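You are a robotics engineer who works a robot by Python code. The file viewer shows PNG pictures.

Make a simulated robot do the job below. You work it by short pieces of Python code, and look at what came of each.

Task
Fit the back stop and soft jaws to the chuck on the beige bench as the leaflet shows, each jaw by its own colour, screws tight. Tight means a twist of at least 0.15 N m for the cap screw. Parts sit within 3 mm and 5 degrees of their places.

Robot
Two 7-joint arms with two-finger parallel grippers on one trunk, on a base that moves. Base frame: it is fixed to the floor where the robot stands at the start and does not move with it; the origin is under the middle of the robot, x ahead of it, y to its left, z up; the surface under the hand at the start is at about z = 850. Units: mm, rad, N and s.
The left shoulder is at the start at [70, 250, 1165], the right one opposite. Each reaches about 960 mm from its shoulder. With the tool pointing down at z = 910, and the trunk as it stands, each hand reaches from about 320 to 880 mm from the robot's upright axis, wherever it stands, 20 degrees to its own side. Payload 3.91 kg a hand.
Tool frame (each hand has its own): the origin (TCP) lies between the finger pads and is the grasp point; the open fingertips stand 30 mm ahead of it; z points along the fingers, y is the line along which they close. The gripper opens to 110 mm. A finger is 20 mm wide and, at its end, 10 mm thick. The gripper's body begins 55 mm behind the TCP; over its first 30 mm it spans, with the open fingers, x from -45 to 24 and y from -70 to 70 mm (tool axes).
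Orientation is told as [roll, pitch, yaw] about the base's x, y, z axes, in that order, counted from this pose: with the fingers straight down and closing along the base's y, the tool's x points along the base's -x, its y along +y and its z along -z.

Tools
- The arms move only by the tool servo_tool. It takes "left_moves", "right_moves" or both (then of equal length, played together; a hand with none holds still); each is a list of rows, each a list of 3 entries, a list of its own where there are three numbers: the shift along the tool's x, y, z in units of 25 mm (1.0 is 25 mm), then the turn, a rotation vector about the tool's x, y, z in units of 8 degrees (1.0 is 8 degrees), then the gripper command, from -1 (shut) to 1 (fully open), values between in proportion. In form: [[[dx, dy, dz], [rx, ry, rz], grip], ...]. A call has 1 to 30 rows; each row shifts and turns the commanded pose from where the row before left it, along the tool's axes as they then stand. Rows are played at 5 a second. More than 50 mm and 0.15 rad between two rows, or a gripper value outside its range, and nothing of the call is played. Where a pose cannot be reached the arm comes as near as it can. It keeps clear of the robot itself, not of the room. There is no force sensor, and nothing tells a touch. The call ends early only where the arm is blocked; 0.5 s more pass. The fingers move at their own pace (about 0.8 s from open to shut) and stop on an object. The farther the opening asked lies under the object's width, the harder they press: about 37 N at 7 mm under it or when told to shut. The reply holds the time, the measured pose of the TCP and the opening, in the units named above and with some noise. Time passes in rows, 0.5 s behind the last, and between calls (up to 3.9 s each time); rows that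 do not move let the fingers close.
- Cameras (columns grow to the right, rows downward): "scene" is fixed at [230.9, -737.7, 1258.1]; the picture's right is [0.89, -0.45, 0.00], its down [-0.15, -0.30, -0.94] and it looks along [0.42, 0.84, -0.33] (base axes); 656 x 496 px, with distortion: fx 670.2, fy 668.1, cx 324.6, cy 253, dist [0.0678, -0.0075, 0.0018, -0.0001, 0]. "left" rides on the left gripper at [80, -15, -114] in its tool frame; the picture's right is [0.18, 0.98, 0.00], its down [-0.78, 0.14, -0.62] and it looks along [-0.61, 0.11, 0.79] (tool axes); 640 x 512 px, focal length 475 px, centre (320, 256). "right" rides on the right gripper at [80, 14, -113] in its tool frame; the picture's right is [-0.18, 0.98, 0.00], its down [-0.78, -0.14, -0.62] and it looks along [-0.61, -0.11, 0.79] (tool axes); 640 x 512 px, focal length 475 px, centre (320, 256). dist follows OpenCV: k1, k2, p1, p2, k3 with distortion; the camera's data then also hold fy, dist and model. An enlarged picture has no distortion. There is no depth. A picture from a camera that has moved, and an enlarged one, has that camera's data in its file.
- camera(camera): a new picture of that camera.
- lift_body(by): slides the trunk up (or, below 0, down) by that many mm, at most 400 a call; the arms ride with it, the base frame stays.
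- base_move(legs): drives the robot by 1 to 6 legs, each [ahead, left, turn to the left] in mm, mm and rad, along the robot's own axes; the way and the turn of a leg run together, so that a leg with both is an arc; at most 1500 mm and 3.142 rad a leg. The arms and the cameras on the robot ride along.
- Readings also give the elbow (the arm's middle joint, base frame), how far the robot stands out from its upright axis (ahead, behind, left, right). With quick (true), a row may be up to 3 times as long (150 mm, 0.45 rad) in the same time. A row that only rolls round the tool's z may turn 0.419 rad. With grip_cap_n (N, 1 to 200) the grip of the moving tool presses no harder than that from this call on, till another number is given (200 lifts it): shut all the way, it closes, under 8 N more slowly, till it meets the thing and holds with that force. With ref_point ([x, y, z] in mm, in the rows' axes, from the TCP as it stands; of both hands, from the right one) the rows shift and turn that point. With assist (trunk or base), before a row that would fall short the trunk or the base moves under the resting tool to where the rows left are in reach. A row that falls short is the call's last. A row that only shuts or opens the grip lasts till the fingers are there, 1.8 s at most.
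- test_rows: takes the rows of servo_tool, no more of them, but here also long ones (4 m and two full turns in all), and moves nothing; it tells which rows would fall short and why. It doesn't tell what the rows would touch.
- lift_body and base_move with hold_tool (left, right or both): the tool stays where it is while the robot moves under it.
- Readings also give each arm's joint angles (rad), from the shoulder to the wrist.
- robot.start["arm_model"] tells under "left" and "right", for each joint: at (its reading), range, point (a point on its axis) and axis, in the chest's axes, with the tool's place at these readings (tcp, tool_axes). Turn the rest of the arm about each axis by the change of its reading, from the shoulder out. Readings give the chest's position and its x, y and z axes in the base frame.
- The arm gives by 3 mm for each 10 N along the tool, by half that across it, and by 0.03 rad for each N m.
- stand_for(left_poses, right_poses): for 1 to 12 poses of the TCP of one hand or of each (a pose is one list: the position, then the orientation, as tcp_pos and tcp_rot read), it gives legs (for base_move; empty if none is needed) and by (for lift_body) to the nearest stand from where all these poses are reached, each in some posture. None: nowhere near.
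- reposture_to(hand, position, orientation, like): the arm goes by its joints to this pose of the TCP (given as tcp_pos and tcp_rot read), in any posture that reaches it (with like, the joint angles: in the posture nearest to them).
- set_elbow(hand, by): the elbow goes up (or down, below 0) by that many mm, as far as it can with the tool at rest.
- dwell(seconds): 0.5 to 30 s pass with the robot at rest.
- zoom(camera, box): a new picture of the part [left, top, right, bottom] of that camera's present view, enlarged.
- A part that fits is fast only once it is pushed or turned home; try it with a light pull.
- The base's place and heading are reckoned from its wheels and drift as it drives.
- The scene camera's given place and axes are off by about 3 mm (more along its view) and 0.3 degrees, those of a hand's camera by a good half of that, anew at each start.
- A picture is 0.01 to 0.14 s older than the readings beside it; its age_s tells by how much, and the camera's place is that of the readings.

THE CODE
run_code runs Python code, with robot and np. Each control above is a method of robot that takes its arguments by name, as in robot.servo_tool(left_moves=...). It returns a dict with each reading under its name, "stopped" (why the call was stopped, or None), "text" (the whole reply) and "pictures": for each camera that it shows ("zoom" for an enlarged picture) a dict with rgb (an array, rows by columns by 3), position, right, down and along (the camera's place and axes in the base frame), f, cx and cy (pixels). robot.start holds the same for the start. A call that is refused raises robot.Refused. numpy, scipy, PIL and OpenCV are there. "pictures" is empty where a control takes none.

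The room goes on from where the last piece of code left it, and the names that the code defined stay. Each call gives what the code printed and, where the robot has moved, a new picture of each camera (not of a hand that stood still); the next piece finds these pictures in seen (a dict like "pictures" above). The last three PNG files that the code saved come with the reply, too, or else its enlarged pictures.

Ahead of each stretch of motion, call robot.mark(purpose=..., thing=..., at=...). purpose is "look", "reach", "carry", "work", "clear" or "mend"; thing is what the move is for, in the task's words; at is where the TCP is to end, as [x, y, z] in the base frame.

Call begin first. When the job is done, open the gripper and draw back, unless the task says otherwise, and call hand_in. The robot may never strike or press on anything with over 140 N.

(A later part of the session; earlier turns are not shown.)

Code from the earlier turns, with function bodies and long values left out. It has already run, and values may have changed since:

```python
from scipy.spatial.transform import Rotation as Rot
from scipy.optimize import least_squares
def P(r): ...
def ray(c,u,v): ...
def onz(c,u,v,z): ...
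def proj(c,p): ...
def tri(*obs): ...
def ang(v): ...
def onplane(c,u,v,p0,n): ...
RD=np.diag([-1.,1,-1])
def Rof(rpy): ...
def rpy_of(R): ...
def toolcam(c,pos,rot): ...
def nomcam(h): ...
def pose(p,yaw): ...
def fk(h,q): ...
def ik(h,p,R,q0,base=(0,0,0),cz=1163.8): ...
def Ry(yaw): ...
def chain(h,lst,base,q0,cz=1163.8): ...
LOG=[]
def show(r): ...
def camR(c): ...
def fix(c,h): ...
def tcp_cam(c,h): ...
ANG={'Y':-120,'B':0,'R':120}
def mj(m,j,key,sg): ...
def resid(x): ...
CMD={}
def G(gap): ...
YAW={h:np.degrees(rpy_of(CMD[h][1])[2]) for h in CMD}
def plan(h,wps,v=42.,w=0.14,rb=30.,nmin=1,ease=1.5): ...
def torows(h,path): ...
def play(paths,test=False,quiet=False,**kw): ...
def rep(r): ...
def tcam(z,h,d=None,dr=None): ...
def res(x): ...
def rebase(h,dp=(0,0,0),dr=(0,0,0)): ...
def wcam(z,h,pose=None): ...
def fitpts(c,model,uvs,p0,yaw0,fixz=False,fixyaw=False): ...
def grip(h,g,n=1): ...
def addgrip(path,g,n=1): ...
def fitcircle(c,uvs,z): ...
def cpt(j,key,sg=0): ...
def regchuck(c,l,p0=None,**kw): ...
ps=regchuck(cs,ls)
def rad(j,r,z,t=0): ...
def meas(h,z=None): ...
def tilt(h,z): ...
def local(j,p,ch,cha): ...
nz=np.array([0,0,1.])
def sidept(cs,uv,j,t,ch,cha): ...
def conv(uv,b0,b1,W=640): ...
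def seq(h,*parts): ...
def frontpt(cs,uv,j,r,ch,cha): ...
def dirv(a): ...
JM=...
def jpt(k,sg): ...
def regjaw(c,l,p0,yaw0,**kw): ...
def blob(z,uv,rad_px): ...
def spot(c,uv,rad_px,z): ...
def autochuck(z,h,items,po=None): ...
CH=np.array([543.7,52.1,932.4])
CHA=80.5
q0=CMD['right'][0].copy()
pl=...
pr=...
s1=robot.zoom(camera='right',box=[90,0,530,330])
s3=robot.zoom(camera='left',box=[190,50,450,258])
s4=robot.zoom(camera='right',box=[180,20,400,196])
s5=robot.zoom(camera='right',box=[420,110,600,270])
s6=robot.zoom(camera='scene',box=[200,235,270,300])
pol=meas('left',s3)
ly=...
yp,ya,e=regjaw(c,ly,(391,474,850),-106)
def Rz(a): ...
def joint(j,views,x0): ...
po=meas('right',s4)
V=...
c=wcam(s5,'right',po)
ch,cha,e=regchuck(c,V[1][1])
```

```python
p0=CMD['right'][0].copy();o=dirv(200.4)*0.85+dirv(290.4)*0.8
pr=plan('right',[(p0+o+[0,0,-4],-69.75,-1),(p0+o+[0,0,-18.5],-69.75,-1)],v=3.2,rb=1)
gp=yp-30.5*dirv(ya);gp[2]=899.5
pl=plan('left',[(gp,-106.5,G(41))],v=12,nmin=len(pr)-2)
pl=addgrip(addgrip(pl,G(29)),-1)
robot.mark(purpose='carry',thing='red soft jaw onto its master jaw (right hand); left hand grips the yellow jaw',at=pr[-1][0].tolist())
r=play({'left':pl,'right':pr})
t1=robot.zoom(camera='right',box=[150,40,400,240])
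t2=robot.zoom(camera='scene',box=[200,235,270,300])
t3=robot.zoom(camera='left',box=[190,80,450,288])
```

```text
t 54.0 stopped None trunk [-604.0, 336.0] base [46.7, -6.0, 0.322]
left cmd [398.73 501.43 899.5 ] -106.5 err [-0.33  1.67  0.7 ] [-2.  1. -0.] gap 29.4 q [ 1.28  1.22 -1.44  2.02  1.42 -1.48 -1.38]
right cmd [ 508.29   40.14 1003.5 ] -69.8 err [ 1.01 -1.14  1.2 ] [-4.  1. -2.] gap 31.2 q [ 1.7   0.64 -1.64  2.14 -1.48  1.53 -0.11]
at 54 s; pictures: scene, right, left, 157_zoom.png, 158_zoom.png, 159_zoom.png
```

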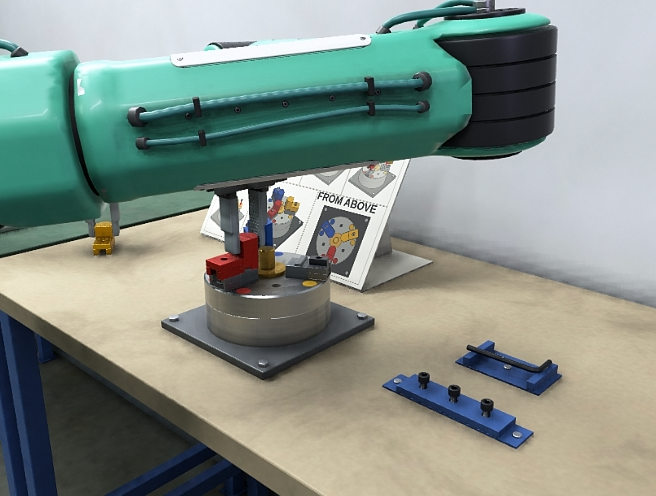

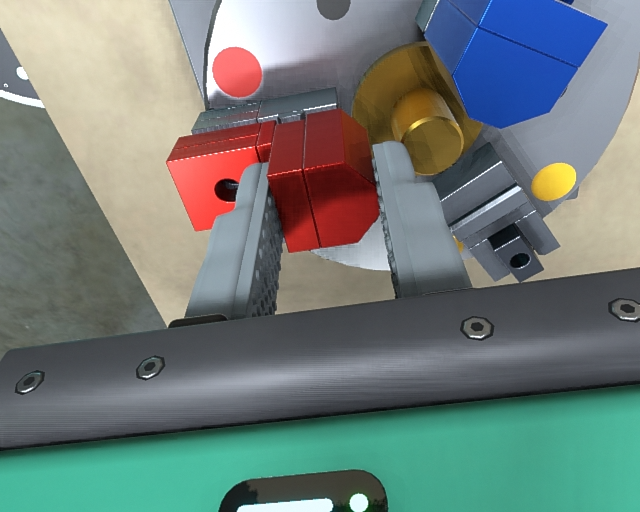

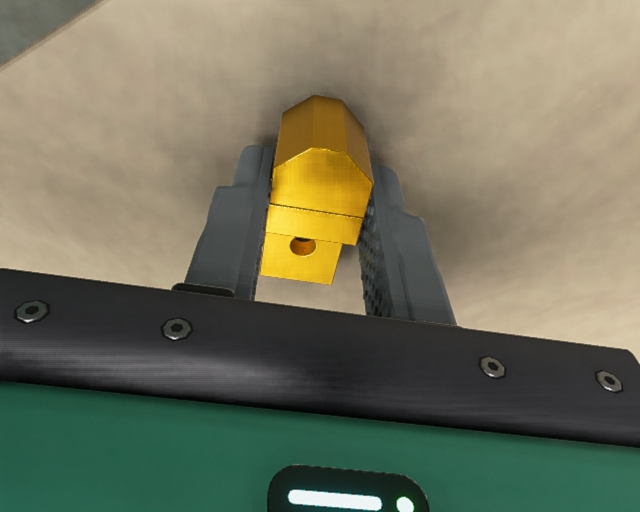

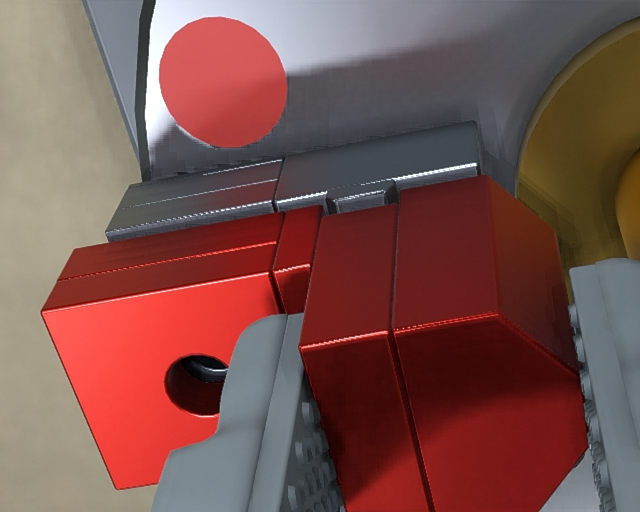

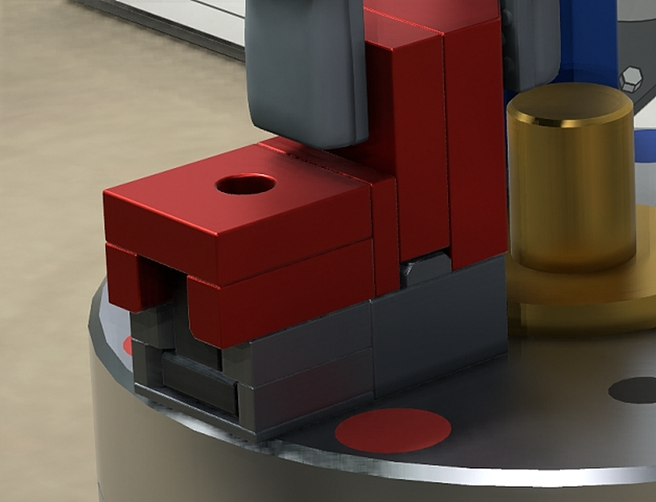

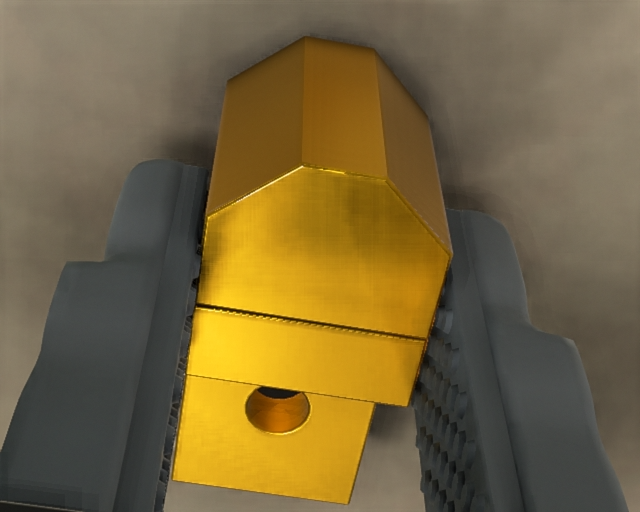

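```python
ly=[('hole',0,278,409),('out',-1,172,481),('out',1,350,504),('step',-1,186,374),('step',1,408,406),('tseam',-1,195,305),('tseam',1,426,340),('sh',-1,207,217),('sh',1,451,258),('nose',-1,303,166),('nose',1,387,179)]
c=wcam(t3,'left',(np.zeros(3),Ry(0)));YJH=regjaw(c,ly,(30,0,-51),0);print('yellow in hand',YJH)
p0=CMD['left'][0].copy();q0=CMD['right'][0].copy()
pr=seq('right',lambda:grip('right',G(42),2),lambda:plan('right',[(q0+[0,0,50],-69.75,G(42)),((615,-160,1020),5,G(28)),((633,-190,931),20,G(26))],rb=22))
rY=72.1-YJH[0][0]
pl=plan('left',[(p0+[5,-15,130],-102,-1),((520,170,1064),-62,-1),(rad('Y',rY,1060),-42,-1),(rad('Y',rY,1018),-39.5,-1)],rb=30,v=40)
print(len(pl),len(pr),play({'left':pl,'right':pr},test=True))
for i,b in enumerate(pl): print(b[0],round(b[3]),pr[min(i,len(pr)-1)][0])
```

```text
yellow in hand (array([ 29.44,  -0.01, -51.78]), np.float64(-0.027005774002773007), 0.79)
18 16 every row is in reach
[399.22 499.94 912.4 ] -106 [ 508.29   40.14 1003.5 ]
[400.71 495.47 951.11] -105 [ 508.29   40.14 1003.5 ]
[402.2  491.01 989.81] -103 [ 508.29   40.14 1017.18]
[ 406.87  477.93 1024.94] -101 [ 513.35   30.67 1049.91]
[ 419.7   442.96 1034.24] -97 [ 524.53    9.69 1048.4 ]
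[ 433.08  406.55 1038.21] -92 [ 535.72  -11.3  1044.89]
[ 446.46  370.14 1042.18] -87 [ 546.91  -32.28 1041.38]
[ 459.83  333.74 1046.15] -83 [ 558.09  -53.26 1037.87]
[ 473.21  297.33 1050.12] -78 [ 569.28  -74.24 1034.35]
[ 486.59  260.92 1054.09] -73 [ 580.47  -95.23 1030.84]
[ 499.97  224.52 1058.06] -69 [ 591.65 -116.21 1027.33]
[ 513.37  188.11 1061.9 ] -64 [ 602.84 -137.19 1023.82]
[ 527.17  151.68 1063.38] -59 [ 613.81 -157.53 1015.08]
[ 541.33  115.37 1062.49] -54 [ 622.7  -172.84  981.92]
[ 555.5    79.06 1061.49] -49 [ 630.43 -185.71  943.73]
[ 569.65   42.82 1059.61] -44 [ 633. -190.  931.]
[ 576.61   24.97 1031.  ] -40 [ 633. -190.  931.]
[ 576.61   24.97 1018.  ] -40 [ 633. -190.  931.]
at 54 s; pictures: scene
```

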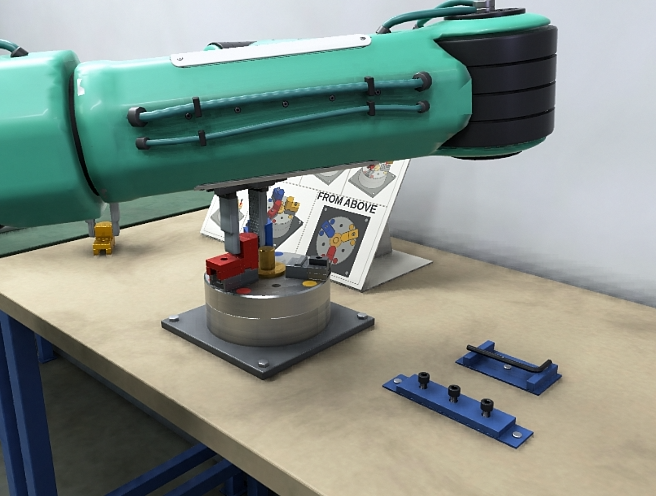

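```python
pl=plan('left',[(p0+[5,-15,130],-102,-1),((520,170,1064),-62,-1),(rad('Y',rY,1060),-42,-1),(rad('Y',rY,1019),-39.5,-1)],rb=22,v=40,ease=3)
print(np.array([b[0] for b in pl[-6:]]))
robot.mark(purpose='carry',thing='yellow soft jaw (left hand); right hand leaves the red jaw for the first cap screw',at=pl[-1][0].tolist())
r=play({'left':pl,'right':pr})
u1=robot.zoom(camera='left',box=[140,0,500,288])
u2=robot.zoom(camera='scene',box=[262,215,342,295])
u3=robot.zoom(camera='right',box=[275,90,385,178])
```

```text
[[ 539.86  119.13 1062.6 ]
 [ 553.81   83.39 1061.61]
 [ 567.76   47.65 1060.63]
 [ 576.46   25.37 1044.56]
 [ 576.61   24.97 1025.4 ]
 [ 576.61   24.97 1019.  ]]
t 59.2 stopped None trunk [-604.0, 336.0] base [46.7, -6.0, 0.322]
left cmd [ 576.61   24.97 1019.  ] -39.5 err [-0.11  0.23  0.8 ] [ 7.  2. -3.] gap 29.4 q [ 1.59  0.   -1.48  1.52  1.58 -1.67  0.51]
right cmd [ 633. -190.  931.] 20.0 err [-0.1 -0.6 -1.7] [-1. -4.  4.] gap 26.3 q [ 1.56  1.21 -1.68  2.03 -1.64  1.46 -2.35]
at 59 s; pictures: scene, right, left, 164_zoom.png, 165_zoom.png, 166_zoom.png
```

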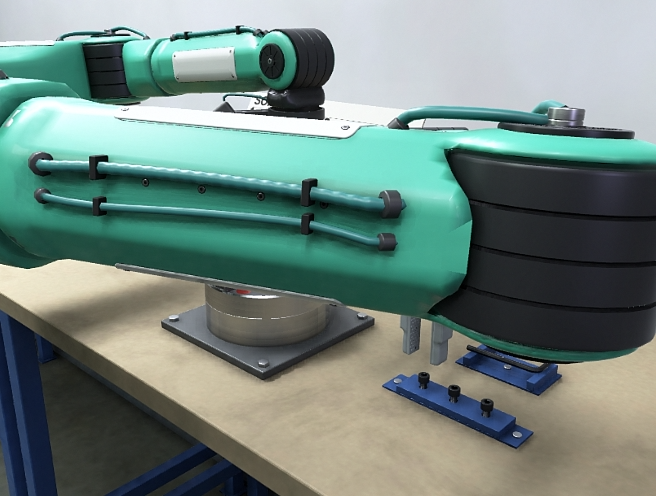

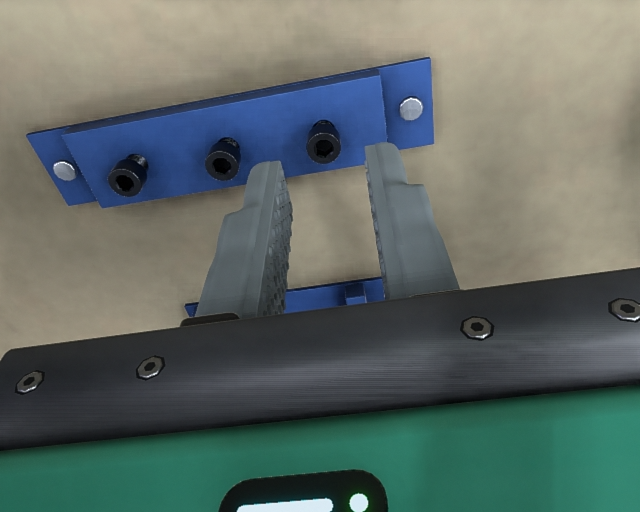

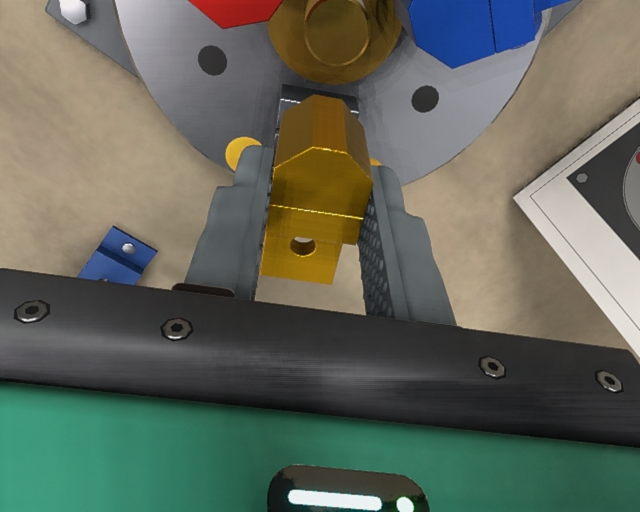

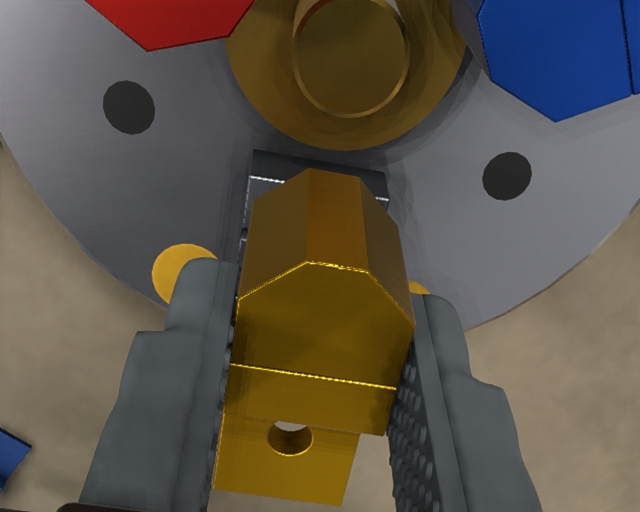

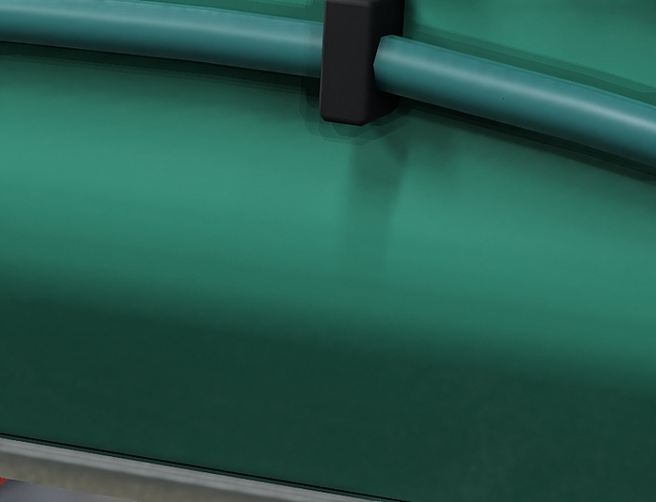

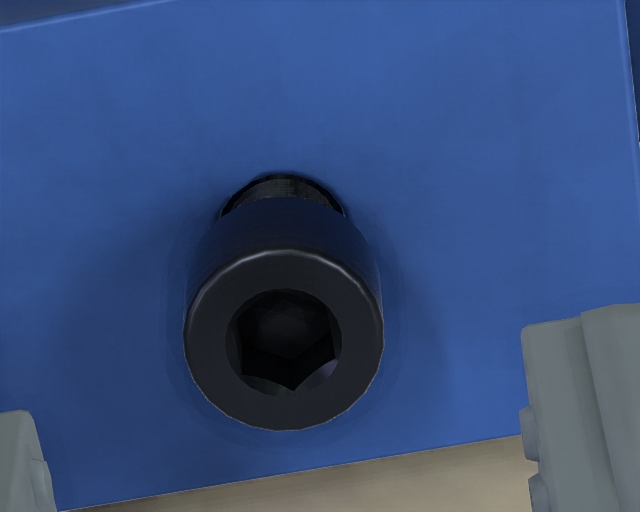

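```python
u4=robot.zoom(camera='left',box=[250,60,400,180])
u5=robot.zoom(camera='scene',box=[390,330,470,400])
po=meas('left',u1);print(tilt('left',u1),tilt('right',u3))
(ch,cha,e),l=autochuck(u1,'left',[('Y','dark',1),('Y','dark',-1),('Y','dot',-1)]);print(ch,cha,e)
l2_=l[:2]+[('Y','tin',-1,248,177),('Y','bin',-1,253,149),('Y','tin',1,390,200),('Y','bin',1,386,172)]
c=wcam(u1,'left',po);ch,cha,e=regchuck(c,l2_+l[2:]);print(ch,cha,e)
print('by grip',local('Y',po[0]+po[1]@RD@YJH[0],ch,cha),np.degrees(rpy_of(po[1])[2])+120-cha)
print('stop',spot(c,(350,52),57,ch[2]+34.8)[0])
ly=[('hole',0,290,438),('out',-1,214,489),('out',1,342,506),('step',1,385,436),('tseam',-1,231,364),('tseam',1,397,389),('sh',-1,238,300),('sh',1,415,329),('nose',-1,307,263),('nose',1,368,272),('noseb',-1,308,168),('noseb',1,360,177)]
jp,ja,e=regjaw(c,ly,rad('Y',72,967),-40);print('jaw',local('Y',jp,ch,cha),ja+120-cha,e)
por=meas('right',u3);c=wcam(u3,'right',por)
for z in(875,876,877,878): print(z,spot(c,(284,340),96,z)[0])
```

```text
[ 5.9  1.7 -2.3] [-0.5 -3.8  3.3]
   Y dark 1 [591.5   69.63   5.84] [506.48 176.13]
   Y dark -1 [534.51   0.32   5.86] [128.56 107.57]
   Y dot -1 [576.06 -11.92   9.49] [188.41 278.02]
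[543.06  51.39 932.18] 80.64695549956481 0.35
[542.92  51.51 932.84] 80.69612952657624 0.82
by grip [72.06  0.81 34.23] -0.3245451641098782
stop [542.25  52.06  10.74]
jaw [72.    0.8  34.84] -0.18169296916977373 1.37
875 [ 634.6  -190.82    6.44]
876 [ 634.13 -190.91    6.4 ]
877 [ 633.66 -191.      6.36]
878 [ 633.19 -191.09    6.32]
at 59 s; pictures: 168_zoom.png, 169_zoom.png
```

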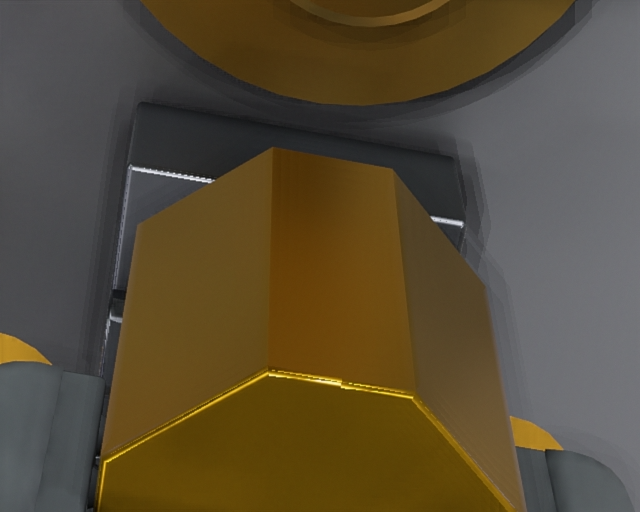

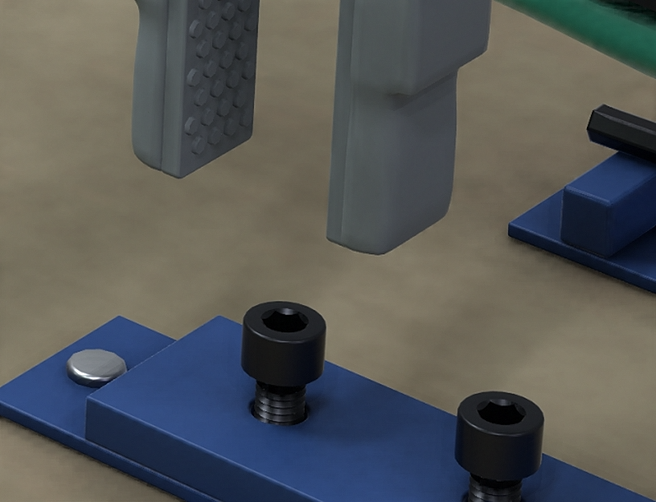

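```python
def scene_shift(z,pts3,uvs):
    c=dict(P(z));p0=np.array(c['position'])
    def f(x):
        c['position']=p0+x;return np.r_[(proj(c,pts3)-np.array(uvs)).ravel(),x/4]
    s=least_squares(f,np.zeros(3));c['position']=p0+s.x;print('shift',s.x,'res',s.fun[:-3]);return c
F=[por[0]+por[1]@np.array(p) for p in[(9.8,14.05,30),(-9.8,14.05,30),(9.8,-14.05,30)]]
cs=scene_shift(u5,F,[(179,179),(252,139),(327,239)])
c=wcam(u3,'right',por);x,uv=spot(c,(284,340),96,876)
SP,e=tri((cs,285,319),(c,*uv));print(SP,e)
nn=SP-cs['position'];nn[2]=0;nn/=np.linalg.norm(nn)
for nm,uv,off in[('top front',(284,339),-6.4),('head bottom front',(283,387),-6.4),('shank/holder front',(280,425),-4.3),('L',(243,325),0),('R',(326,325),0)]:
    print(nm,onplane(cs,*uv,SP+nn*off,nn))
c=wcam(seen['right'],'right',por);print(onz(c,222,165,SP[2]),onz(c,125,181,SP[2]))
```

```text
shift [ 0.23 -2.49  3.64] res [-0.26  1.17 -0.07 -1.87  0.34  0.62]
[ 633.04 -191.09  878.18] [0.07, 0.07]
top front [ 629.23 -196.23  878.2 ]
head bottom front [ 629.44 -196.38  869.65]
shank/holder front [ 630.57 -194.6   861.56]
L [ 627.74 -187.21  876.45]
R [ 638.19 -194.85  877.68]
[ 646.48 -228.4   878.18] [ 660.06 -265.67  878.18]
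at 59 s; pictures: none, as the robot has not moved
```

```python
p0=CMD['left'][0].copy();o=-dirv(50.5)*0.8+dirv(-39.5)*0.1
pl=plan('left',[(p0+o+[0,0,-4],-39.3,-1),(p0+o+[0,0,-19.0],-39.3,-1)],v=3.2,rb=1)
pr=plan('right',[((SP[0],SP[1],901.9),20,G(21))],v=10,nmin=len(pl)-3)
pr=addgrip(addgrip(addgrip(pr,G(15)),G(9)),-1)
robot.mark(purpose='carry',thing='yellow soft jaw onto its master jaw (left hand); right hand grips the first cap screw',at=pl[-1][0].tolist())
r=play({'left':pl,'right':pr})
v1=robot.zoom(camera='left',box=[140,0,500,288])
v2=robot.zoom(camera='scene',box=[390,345,460,405])
v3=robot.zoom(camera='right',box=[270,125,380,213])
```

```text
t 60.9 stopped None trunk [-604.0, 336.0] base [46.7, -6.0, 0.322]
left cmd [ 576.18   24.29 1000.  ] -39.3 err [-0.38  0.91  1.2 ] [ 1. -5. -6.] gap 29.4 q [ 1.56  0.   -1.5   1.53  1.55 -1.64  0.51]
right cmd [ 633.04 -191.09  901.9 ] 20.0 err [ 1.96 -2.21 -1.1 ] [ 1. -3.  2.] gap 11.6 q [ 1.5   1.2  -1.7   2.01 -1.68  1.41 -2.35]
at 61 s; pictures: scene, right, left, 171_zoom.png, 172_zoom.png, 173_zoom.png
```

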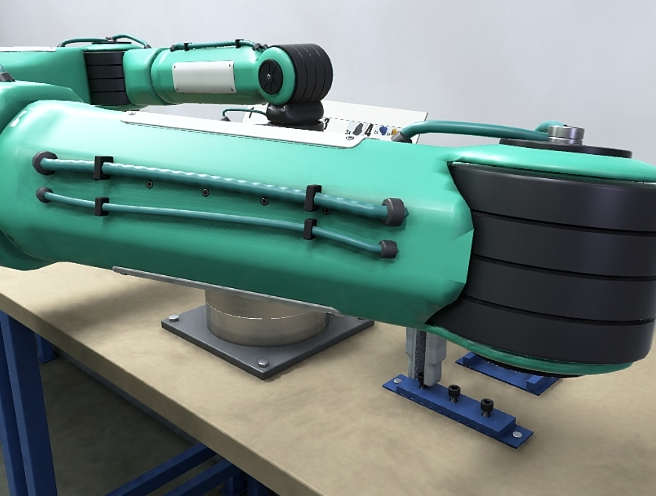

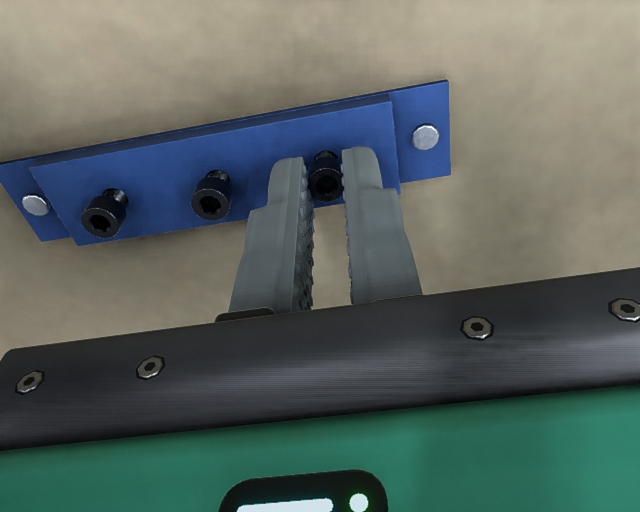

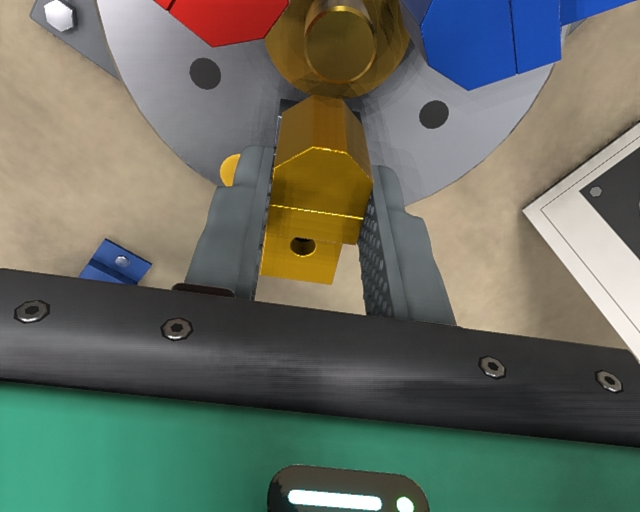

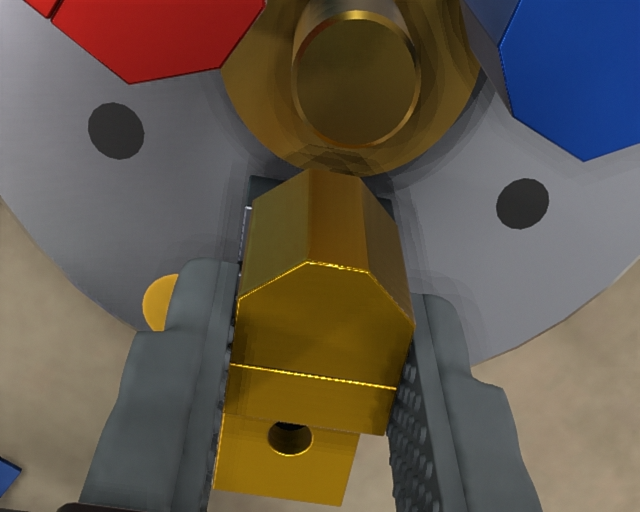

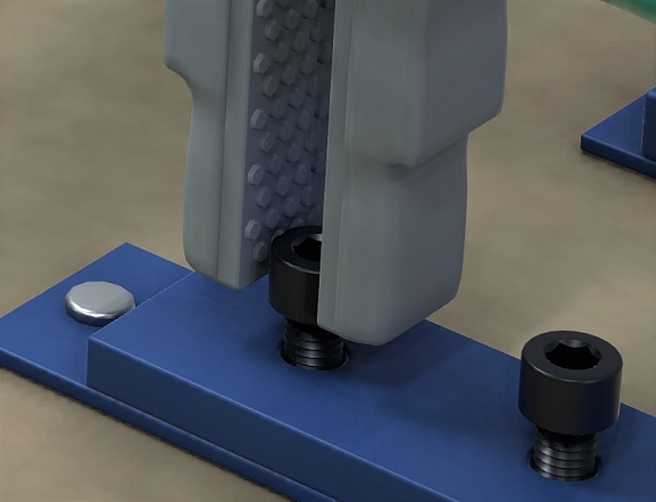

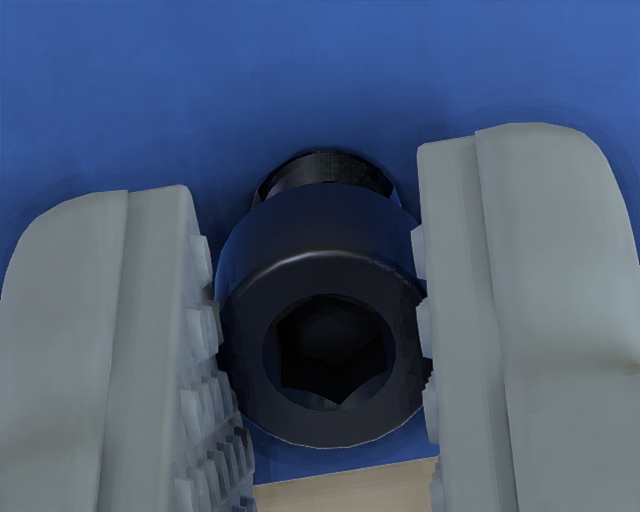

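```python
po=meas('left',v1)
(ch,cha,e),l=autochuck(v1,'left',[('Y','dark',1),('Y','dark',-1)])
c=wcam(v1,'left',po);ch,cha,e=regchuck(c,l+[('Y','tin',-1,244,208),('Y','bin',-1,250,176)]);print(ch,cha,e)
print('yellow jaw',local('Y',po[0]+po[1]@RD@YJH[0],ch,cha))
por=meas('right',v3)
F=[por[0]+por[1]@np.array(p) for p in[(9.8,6.7,30),(9.8,-6.7,30)]]
cs=scene_shift(v2,F,[(239,290),(318,329)])
c=wcam(v3,'right',por)
x,uv=spot(c,(329,352),62,878);print(x,uv)
p,e=tri((cs,316,246),(c,*uv));print('screw top in tool',por[1].T@(p-por[0]),e)
c1=tcam(v3,'right')
for z in(22.5,23.5,24.5):
    pp=np.array([onplane(c1,*q,np.array([0,0,z]),nz) for q in[(325,250),(329,449),(250,418),(410,413),(240,290),(405,280)]])[:,:2]
    s=least_squares(lambda x:np.linalg.norm(pp-x[:2],axis=1)-x[2],[0,0,6]);print(z,s.x)
```

```text
Y dark 1 [590.92  68.77   5.78] [522.09 203.71]
   Y dark -1 [534.39   0.09   5.82] [115.66 131.09]
[543.23  50.49 930.8 ] 80.61491332613718 0.73
yellow jaw [71.71  0.66 17.52]
shift [ 1.   -0.88  1.76] res [-1.4   1.89  1.4  -1.88]
[ 632.18 -191.6     3.74] [328.44 352.49]
screw top in tool [ 1.34 -0.02 23.8 ] [0.25, 0.25]
22.5 [ 1.91 -0.11  6.18]
23.5 [ 1.34 -0.19  6.23]
24.5 [ 0.78 -0.28  6.28]
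at 61 s; pictures: none, as the robot has not moved
```

```python
Rp=Rof([0,np.radians(-42),np.radians(-67)]);PARK=np.array([365,435,1130])-Rp@np.array([79,-13.5,-114]);print(PARK)
p0=CMD['left'][0].copy();q0=CMD['right'][0].copy()
pl=seq('left',lambda:grip('left',G(44),2),lambda:plan('left',[(p0+[0,0,70],-39.3,G(46)),(PARK,-67,1.0,(0,np.radians(-42)))],rb=25,v=38))
SH=np.array([1.2,-0.15,23.8])
yw=70;tgt=rad('Y',71.8,1028,0.5)-Ry(yw)@np.array([SH[0],SH[1],0])
pr=seq('right',lambda:plan('right',[(q0+[0,0,24],20,-1)],v=10),lambda:plan('right',[(q0+[-3,25,135],35,-1),((tgt[0],tgt[1]-6,1042),66,-1),(tgt,yw,-1)],rb=35,v=30,w=0.1))
print(len(pl),len(pr),play({'left':pl,'right':pr},test=True))
for i,b in enumerate(pr): print(pl[min(i,len(pl)-1)][0],b[0],round(b[3]))
```

```text
[ 430.17  316.02 1098.14]
14 16 every row is in reach
[ 576.18   24.29 1000.  ] [ 633.04 -191.09  904.9 ] 20
[ 576.18   24.29 1000.  ] [ 633.04 -191.09  913.9 ] 20
[ 576.18   24.29 1012.15] [ 633.04 -191.09  922.9 ] 20
[ 576.11   24.44 1048.61] [ 633.04 -191.09  925.9 ] 20
[ 565.65   45.32 1071.96] [ 632.8  -189.06  934.91] 21
[ 549.4    77.8  1075.16] [ 632.07 -182.97  961.94] 25
[ 533.14  110.28 1078.3 ] [ 631.34 -176.88  988.97] 29
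[ 516.88  142.77 1081.43] [ 630.34 -169.34 1015.54] 32
[ 500.62  175.25 1084.56] [ 627.2  -150.59 1033.96] 38
[ 484.37  207.74 1087.7 ] [ 622.48 -124.22 1038.17] 43
[ 468.11  240.22 1090.83] [ 617.56  -96.95 1039.  ] 48
[ 451.85  272.7  1093.96] [ 612.63  -69.69 1039.82] 53
[ 435.59  305.19 1097.1 ] [ 607.71  -42.42 1040.65] 58
[ 430.17  316.02 1098.14] [ 602.85  -15.25 1040.88] 63
[ 430.17  316.02 1098.14] [ 599.69    5.35 1034.18] 68
[ 430.17  316.02 1098.14] [ 599.69    7.99 1028.  ] 70
at 61 s; pictures: scene
```

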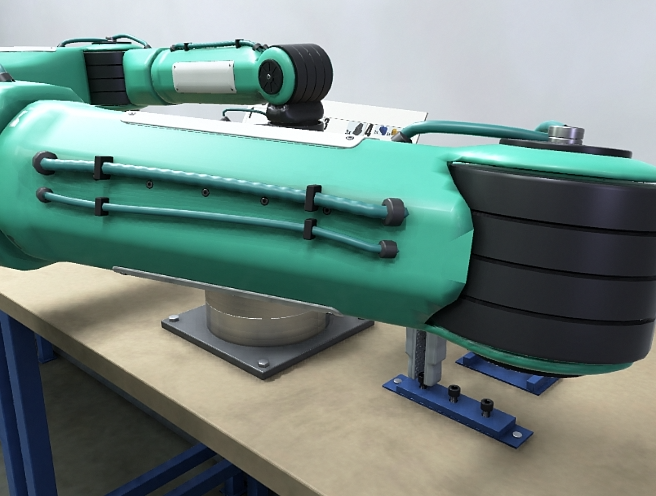

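```python
yw=50.5;tgt=rad('Y',71.8,1028,0.5)-Ry(yw)@np.array([SH[0],SH[1],0])
pr=seq('right',lambda:plan('right',[(q0+[0,0,24],20,-1)],v=10),lambda:plan('right',[(q0+[-3,25,135],30,-1),((tgt[0]+2,tgt[1]-8,1042),48,-1),(tgt,yw,-1)],rb=35,v=30,w=0.1))
robot.mark(purpose='carry',thing='cap screw for the yellow jaw (right hand); left hand draws back',at=tgt.tolist())
r=play({'left':pl,'right':pr})
w1=robot.zoom(camera='right',box=[220,50,440,226])
w2=robot.zoom(camera='scene',box=[280,212,350,280])
```

```text
t 65.3 stopped None trunk [-604.0, 336.0] base [46.7, -6.0, 0.322]
left cmd [ 430.17  316.02 1098.14] -67.0 err [ 1.03 -0.12  1.66] [2. 1. 3.] gap 107.7 q [ 1.28  1.11 -1.    2.18  1.95 -1.23 -0.45]
right cmd [ 600.07    7.84 1028.  ] 50.5 err [ 0.73  0.16 -0.2 ] [ 8. -6.  1.] gap 11.6 q [ 1.68  0.74 -1.57  1.95 -1.48  1.6  -2.49]
at 65 s; pictures: scene, right, left, 178_zoom.png, 179_zoom.png
```

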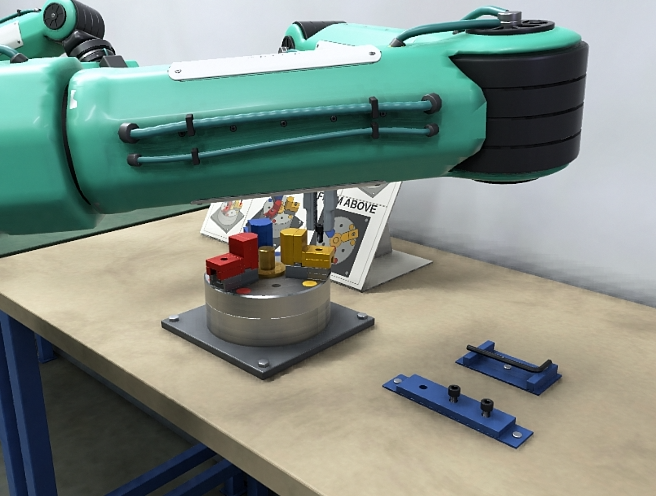

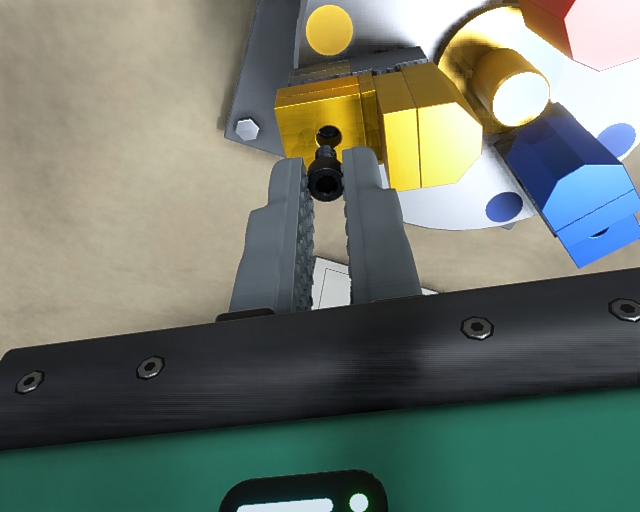

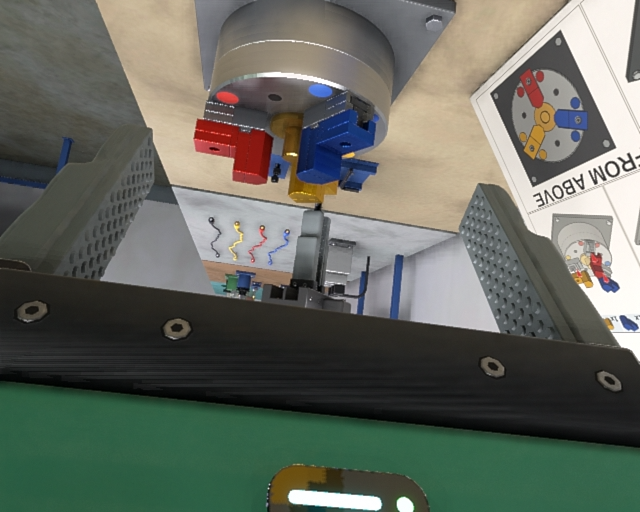

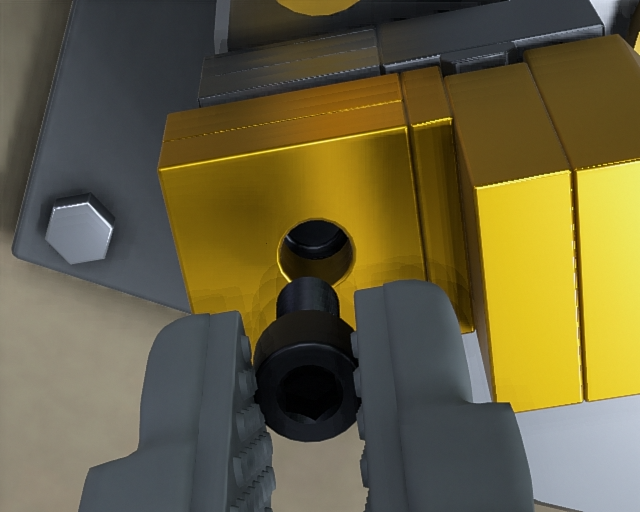

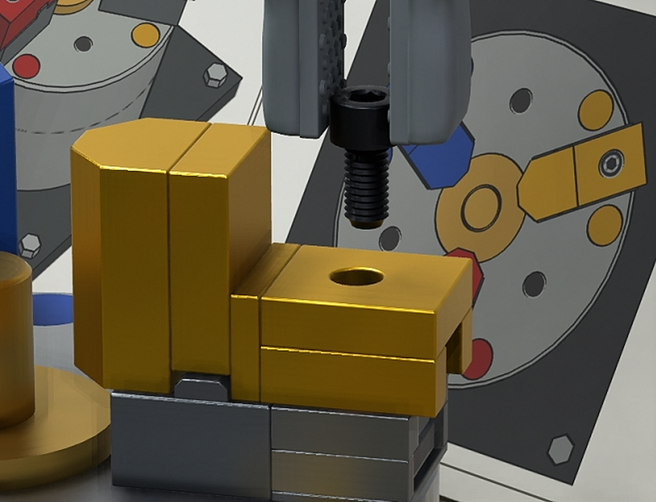

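```python
w3=robot.zoom(camera='right',box=[285,115,375,205])
w4=robot.zoom(camera='scene',box=[300,220,340,258])
def jawcam(z,h,l,j):
    """camera in the jaw's own frame (origin under the hole, x outward)"""
    c=wcam(z,h,meas(h,z)) if h!='scene' else dict(P(z))
    p0=rad(j,72,950) if h!='scene' else ps[0]+72*dirv(80.1+ANG[j])+[0,0,17.4]
    jp,ja,e=regjaw(c,l,p0,CHA+ANG[j],fixz=(h=='scene'));print(h,'jaw',jp,round(ja,2),e)
    return jp,ja
def injaw(z,h,jp,ja):
    c=wcam(z,h,meas(h,z)) if h!='scene' else dict(P(z));R=Rz(ja).T
    c['position']=R@(np.array(c['position'])-jp)
    for k in('right','down','along'): c[k]=R@np.array(c[k])
    return c
Jh=jawcam(w1,'right',[('out',-1,160,170),('seam',-1,410,125),('step',-1,476,186),('tseam',-1,574,169),('tseam',1,584,402),('hole',0,316,253),('outb',-1,168,114),('gib',-1,524,49),('shb',-1,619,34)],'Y')
Js=jawcam(w2,'scene',[('out',-1,437,313),('out',1,473,259),('step',-1,228,176),('step',1,266,127),('tseam',-1,167,173),('tseam',1,212,123),('sh',-1,104,169),('hole',0,357,277),('outb',-1,433,418),('shb',-1,104,388)],'Y')
print('head top',tri((injaw(w1,'right',*Jh),307,392),(injaw(w2,'scene',*Js),363,96)))
```

```text
right jaw [597.31   7.05 951.83] -39.7 1.13
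scene jaw [595.45   3.71 950.95] -39.6 1.57
head top (array([ 1.54,  0.45, 53.16]), [0.45, 0.45])
at 65 s; pictures: 181_zoom.png, 182_zoom.png
```

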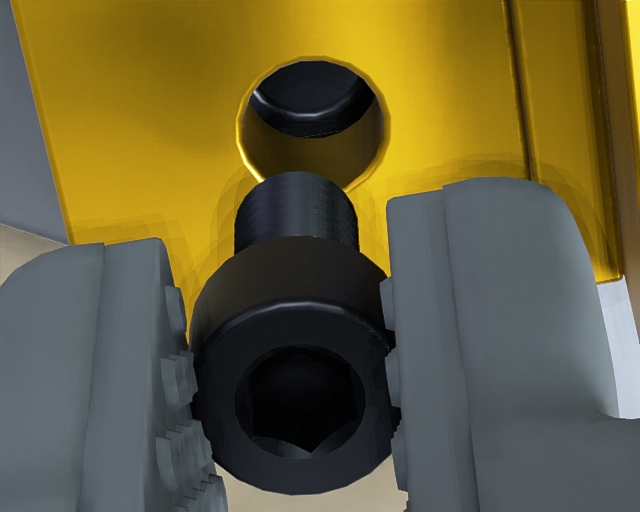

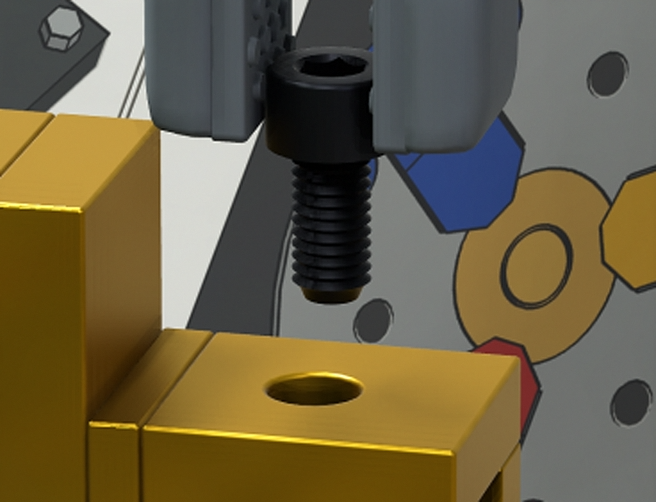

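```python
ch_=injaw(w3,'right',*Jh);cs_=injaw(w4,'scene',*Js)
print('hole',tri((ch_,313,126),(cs_,314,388)),spot(ch_,(313,126),72,19.3)[0])
print('head',tri((ch_,295,398),(cs_,326,65)))
print('tip',tri((ch_,297,224),(cs_,331,279)))
print('nut hole',fitcircle(ch_,[(254,93),(280,112),(312,118),(340,108),(362,88)],8.3))
for nm,uv,y in[('tip end',(331,303),-2.4),('head bottom',(328,164),-6.0),('head top',(326,84),-6.0)]: print(nm,onplane(cs_,*uv,np.array([0,y,0]),np.array([0,1.,0])))
# thread pitch from the picture
im=P(w4)['rgb'].astype(float).mean(2);col=im[170:285,322:340].mean(1);col-=np.convolve(col,np.ones(15)/15,'same');col=col[8:-8]
fs=np.linspace(6,20,300);amp=[abs(np.sum(col*np.exp(2j*np.pi*np.arange(len(col))/f))) for f in fs];per=fs[np.argmax(amp)]
print('pitch',per,np.linalg.norm(onplane(cs_,331,200,np.array([0,-4,0]),np.array([0,1.,0]))-onplane(cs_,331,200+per,np.array([0,-4,0]),np.array([0,1.,0]))))
```

```text
hole (array([ 0.08, -0.27, 19.77]), [0.06, 0.06]) [0.3  0.14 4.8 ]
head (array([ 1.56,  0.51, 53.23]), [0.41, 0.41])
tip (array([ 1.53,  1.08, 30.84]), [0.06, 0.06])
nut hole (array([ 0.37, -0.23,  4.55]), 0.03)
tip end [ 2.28 -2.4  29.52]
head bottom [ 2.87 -6.   45.06]
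head top [ 2.69 -6.   53.21]
pitch 12.040133779264213 1.2400262625097285
at 65 s; pictures: none, as the robot has not moved
```

```python
p0=CMD['right'][0].copy();o=-1.25*dirv(-39.6)-0.8*dirv(50.4)
pr=plan('right',[(p0+o+[0,0,-5],50.5,-1),(p0+o+[0,0,-23.3],50.5,-1)],v=4,rb=1)
robot.mark(purpose='carry',thing='cap screw into the yellow jaw',at=pr[-1][0].tolist())
r=play({'right':pr})
x1=robot.zoom(camera='right',box=[240,90,440,250])
x2=robot.zoom(camera='scene',box=[295,228,345,266])
try: print(robot.test_rows(right_moves=[[[0,0,0],[0,0,2.9],-1]]*13,ref_point=[1.2,0,0])['text'])
except Exception as ex: print('refused',ex)
print(r['text'])
```

```text
t 67.0 stopped None trunk [-604.0, 336.0] base [46.7, -6.0, 0.322]
left cmd [ 430.17  316.02 1098.14] -67.0 err [ 0.83 -0.22  1.86] [2. 1. 3.] gap 107.7 q [ 1.28  1.11 -1.    2.18  1.95 -1.23 -0.45]
right cmd [ 598.6     8.02 1004.7 ] 50.5 err [-0.4  -2.62  0.8 ] [ 7. -7.  1.] gap 11.6 q [ 1.65  0.74 -1.59  1.97 -1.51  1.57 -2.48]
every row is in reach
time: 67.0
left_tcp_pos: [431.0, 315.8, 1100.0]
left_tcp_rot: [-0.001, -0.731, -1.166]
left_finger_gap: 107.7
left_joint angles: [1.276, 1.115, -0.997, 2.178, 1.951, -1.23, -0.45]
left_elbow: [101.9, 649.2, 1122.6]
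right_tcp_pos: [598.2, 5.4, 1005.5]
right_tcp_rot: [-0.001, -0.01, 0.882]
right_finger_gap: 11.6
right_joint angles: [1.651, 0.742, -1.588, 1.965, -1.513, 1.574, -2.484]
right_elbow: [563.0, -365.9, 1195.2]
right joints allow a turn about the tool's z of: [5.411, -0.524]
trunk travel left (down, up): [-604.0, 336.0]
robot x, y, heading: [46.7, -6.0, 0.322]
stands out: [578.0, 290.0, 683.0, 574.0]
chest position: [50.9, -1.5, 1168.2]
chest axes: [[0.9497, 0.3131, -0.0035], [-0.3131, 0.9497, -0.0004], [0.0032, 0.0015, 1.0]]
at 67 s; pictures: scene, right, 184_zoom.png, 185_zoom.png
```

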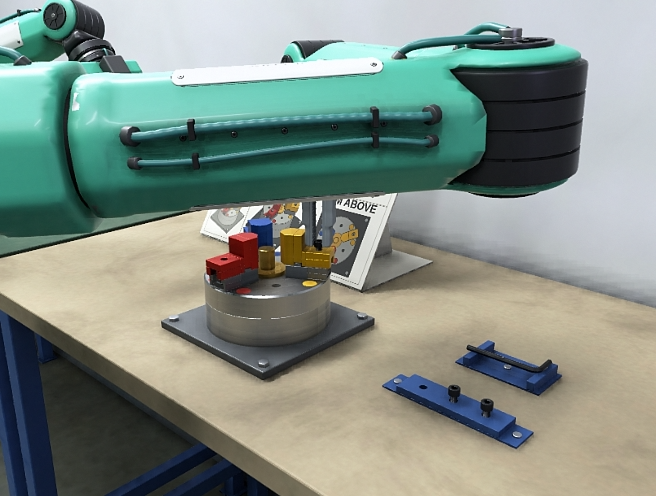

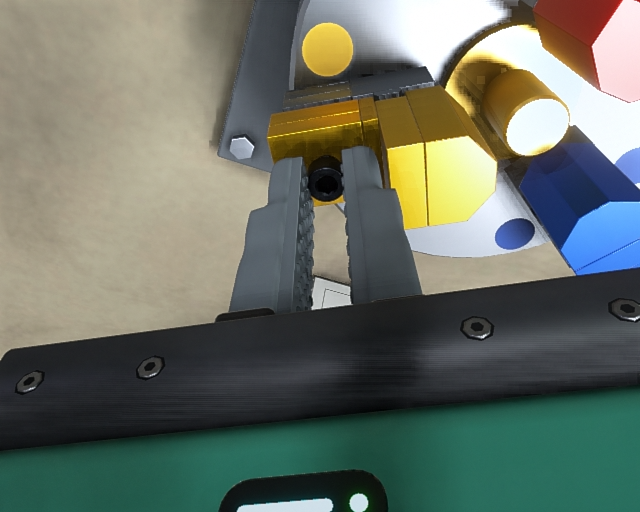

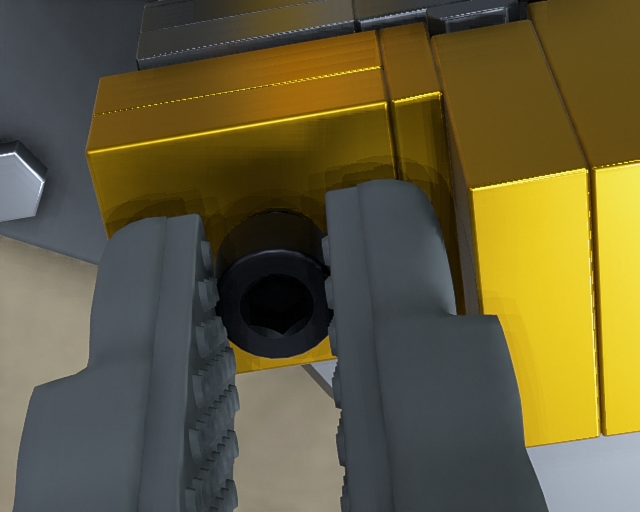

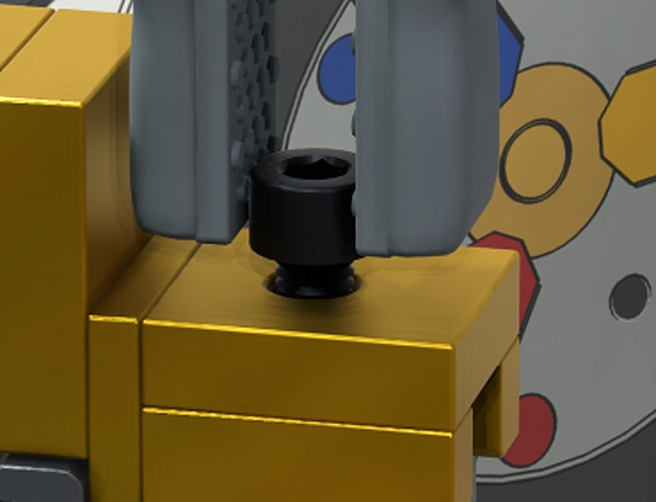

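```python
def headz(z,J,uv_top):
    cs_=injaw(z,'scene',*J);o,d=ray(cs_,*uv_top);t=-(o[:2]@d[:2])/(d[:2]@d[:2]);p=o+t*d;return np.round(p,2)
print('head top',headz(x2,Js,(312,168)),'(seated: 27.7)')
def rollsteps(total,mx=0.41):
    n=int(np.ceil(abs(total)/mx+1));w=np.ones(n);w[0]=w[-1]=0.5;return w/w.sum()*total
def roll(h,total,g,ref=(0,0,0),**kw):
    """clockwise seen from above is positive"""
    rows=[[[0,0,0],[0,0,float(a/np.radians(8))],g] for a in rollsteps(total)]
    if np.any(ref): kw['ref_point']=[float(x) for x in ref]
    r=robot.servo_tool(**{h+'_moves':rows},**kw);LOG.append(r)
    p,R,_=CMD[h];R2=R@Rot.from_rotvec([0,0,total]).as_matrix();CMD[h]=[p+(R-R2)@np.array(ref,float),R2,g];YAW[h]-=np.degrees(total)
    if r['stopped']: print('STOPPED',r['text'])
    return r
robot.mark(purpose='work',thing='cap screw of the yellow jaw',at=CMD['right'][0].tolist())
r=roll('right',5.28,-1,ref=(1.2,0,0));rep(r)
x1=robot.zoom(camera='right',box=[240,90,440,250])
x2=robot.zoom(camera='scene',box=[295,228,345,266])
```

```text
head top [-0.16 -0.04 31.68] (seated: 27.7)
t 70.2 stopped None trunk [-604.0, 336.0] base [46.7, -6.0, 0.322]
left cmd [ 430.17  316.02 1098.14] -67.0 err [ 0.93 -0.12  1.86] [-1.  1.  2.] gap 107.7 q [ 1.28  1.11 -0.99  2.18  1.95 -1.23 -0.45]
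right cmd [ 597.46    8.23 1004.7 ] -252.0 err [ 0.74 -2.33  0.6 ] [ 5. -9. -3.] gap 11.6 q [ 1.75  0.73 -1.71  1.97 -1.47  1.5   2.8 ]
at 70 s; pictures: scene, right, 189_zoom.png, 190_zoom.png
```

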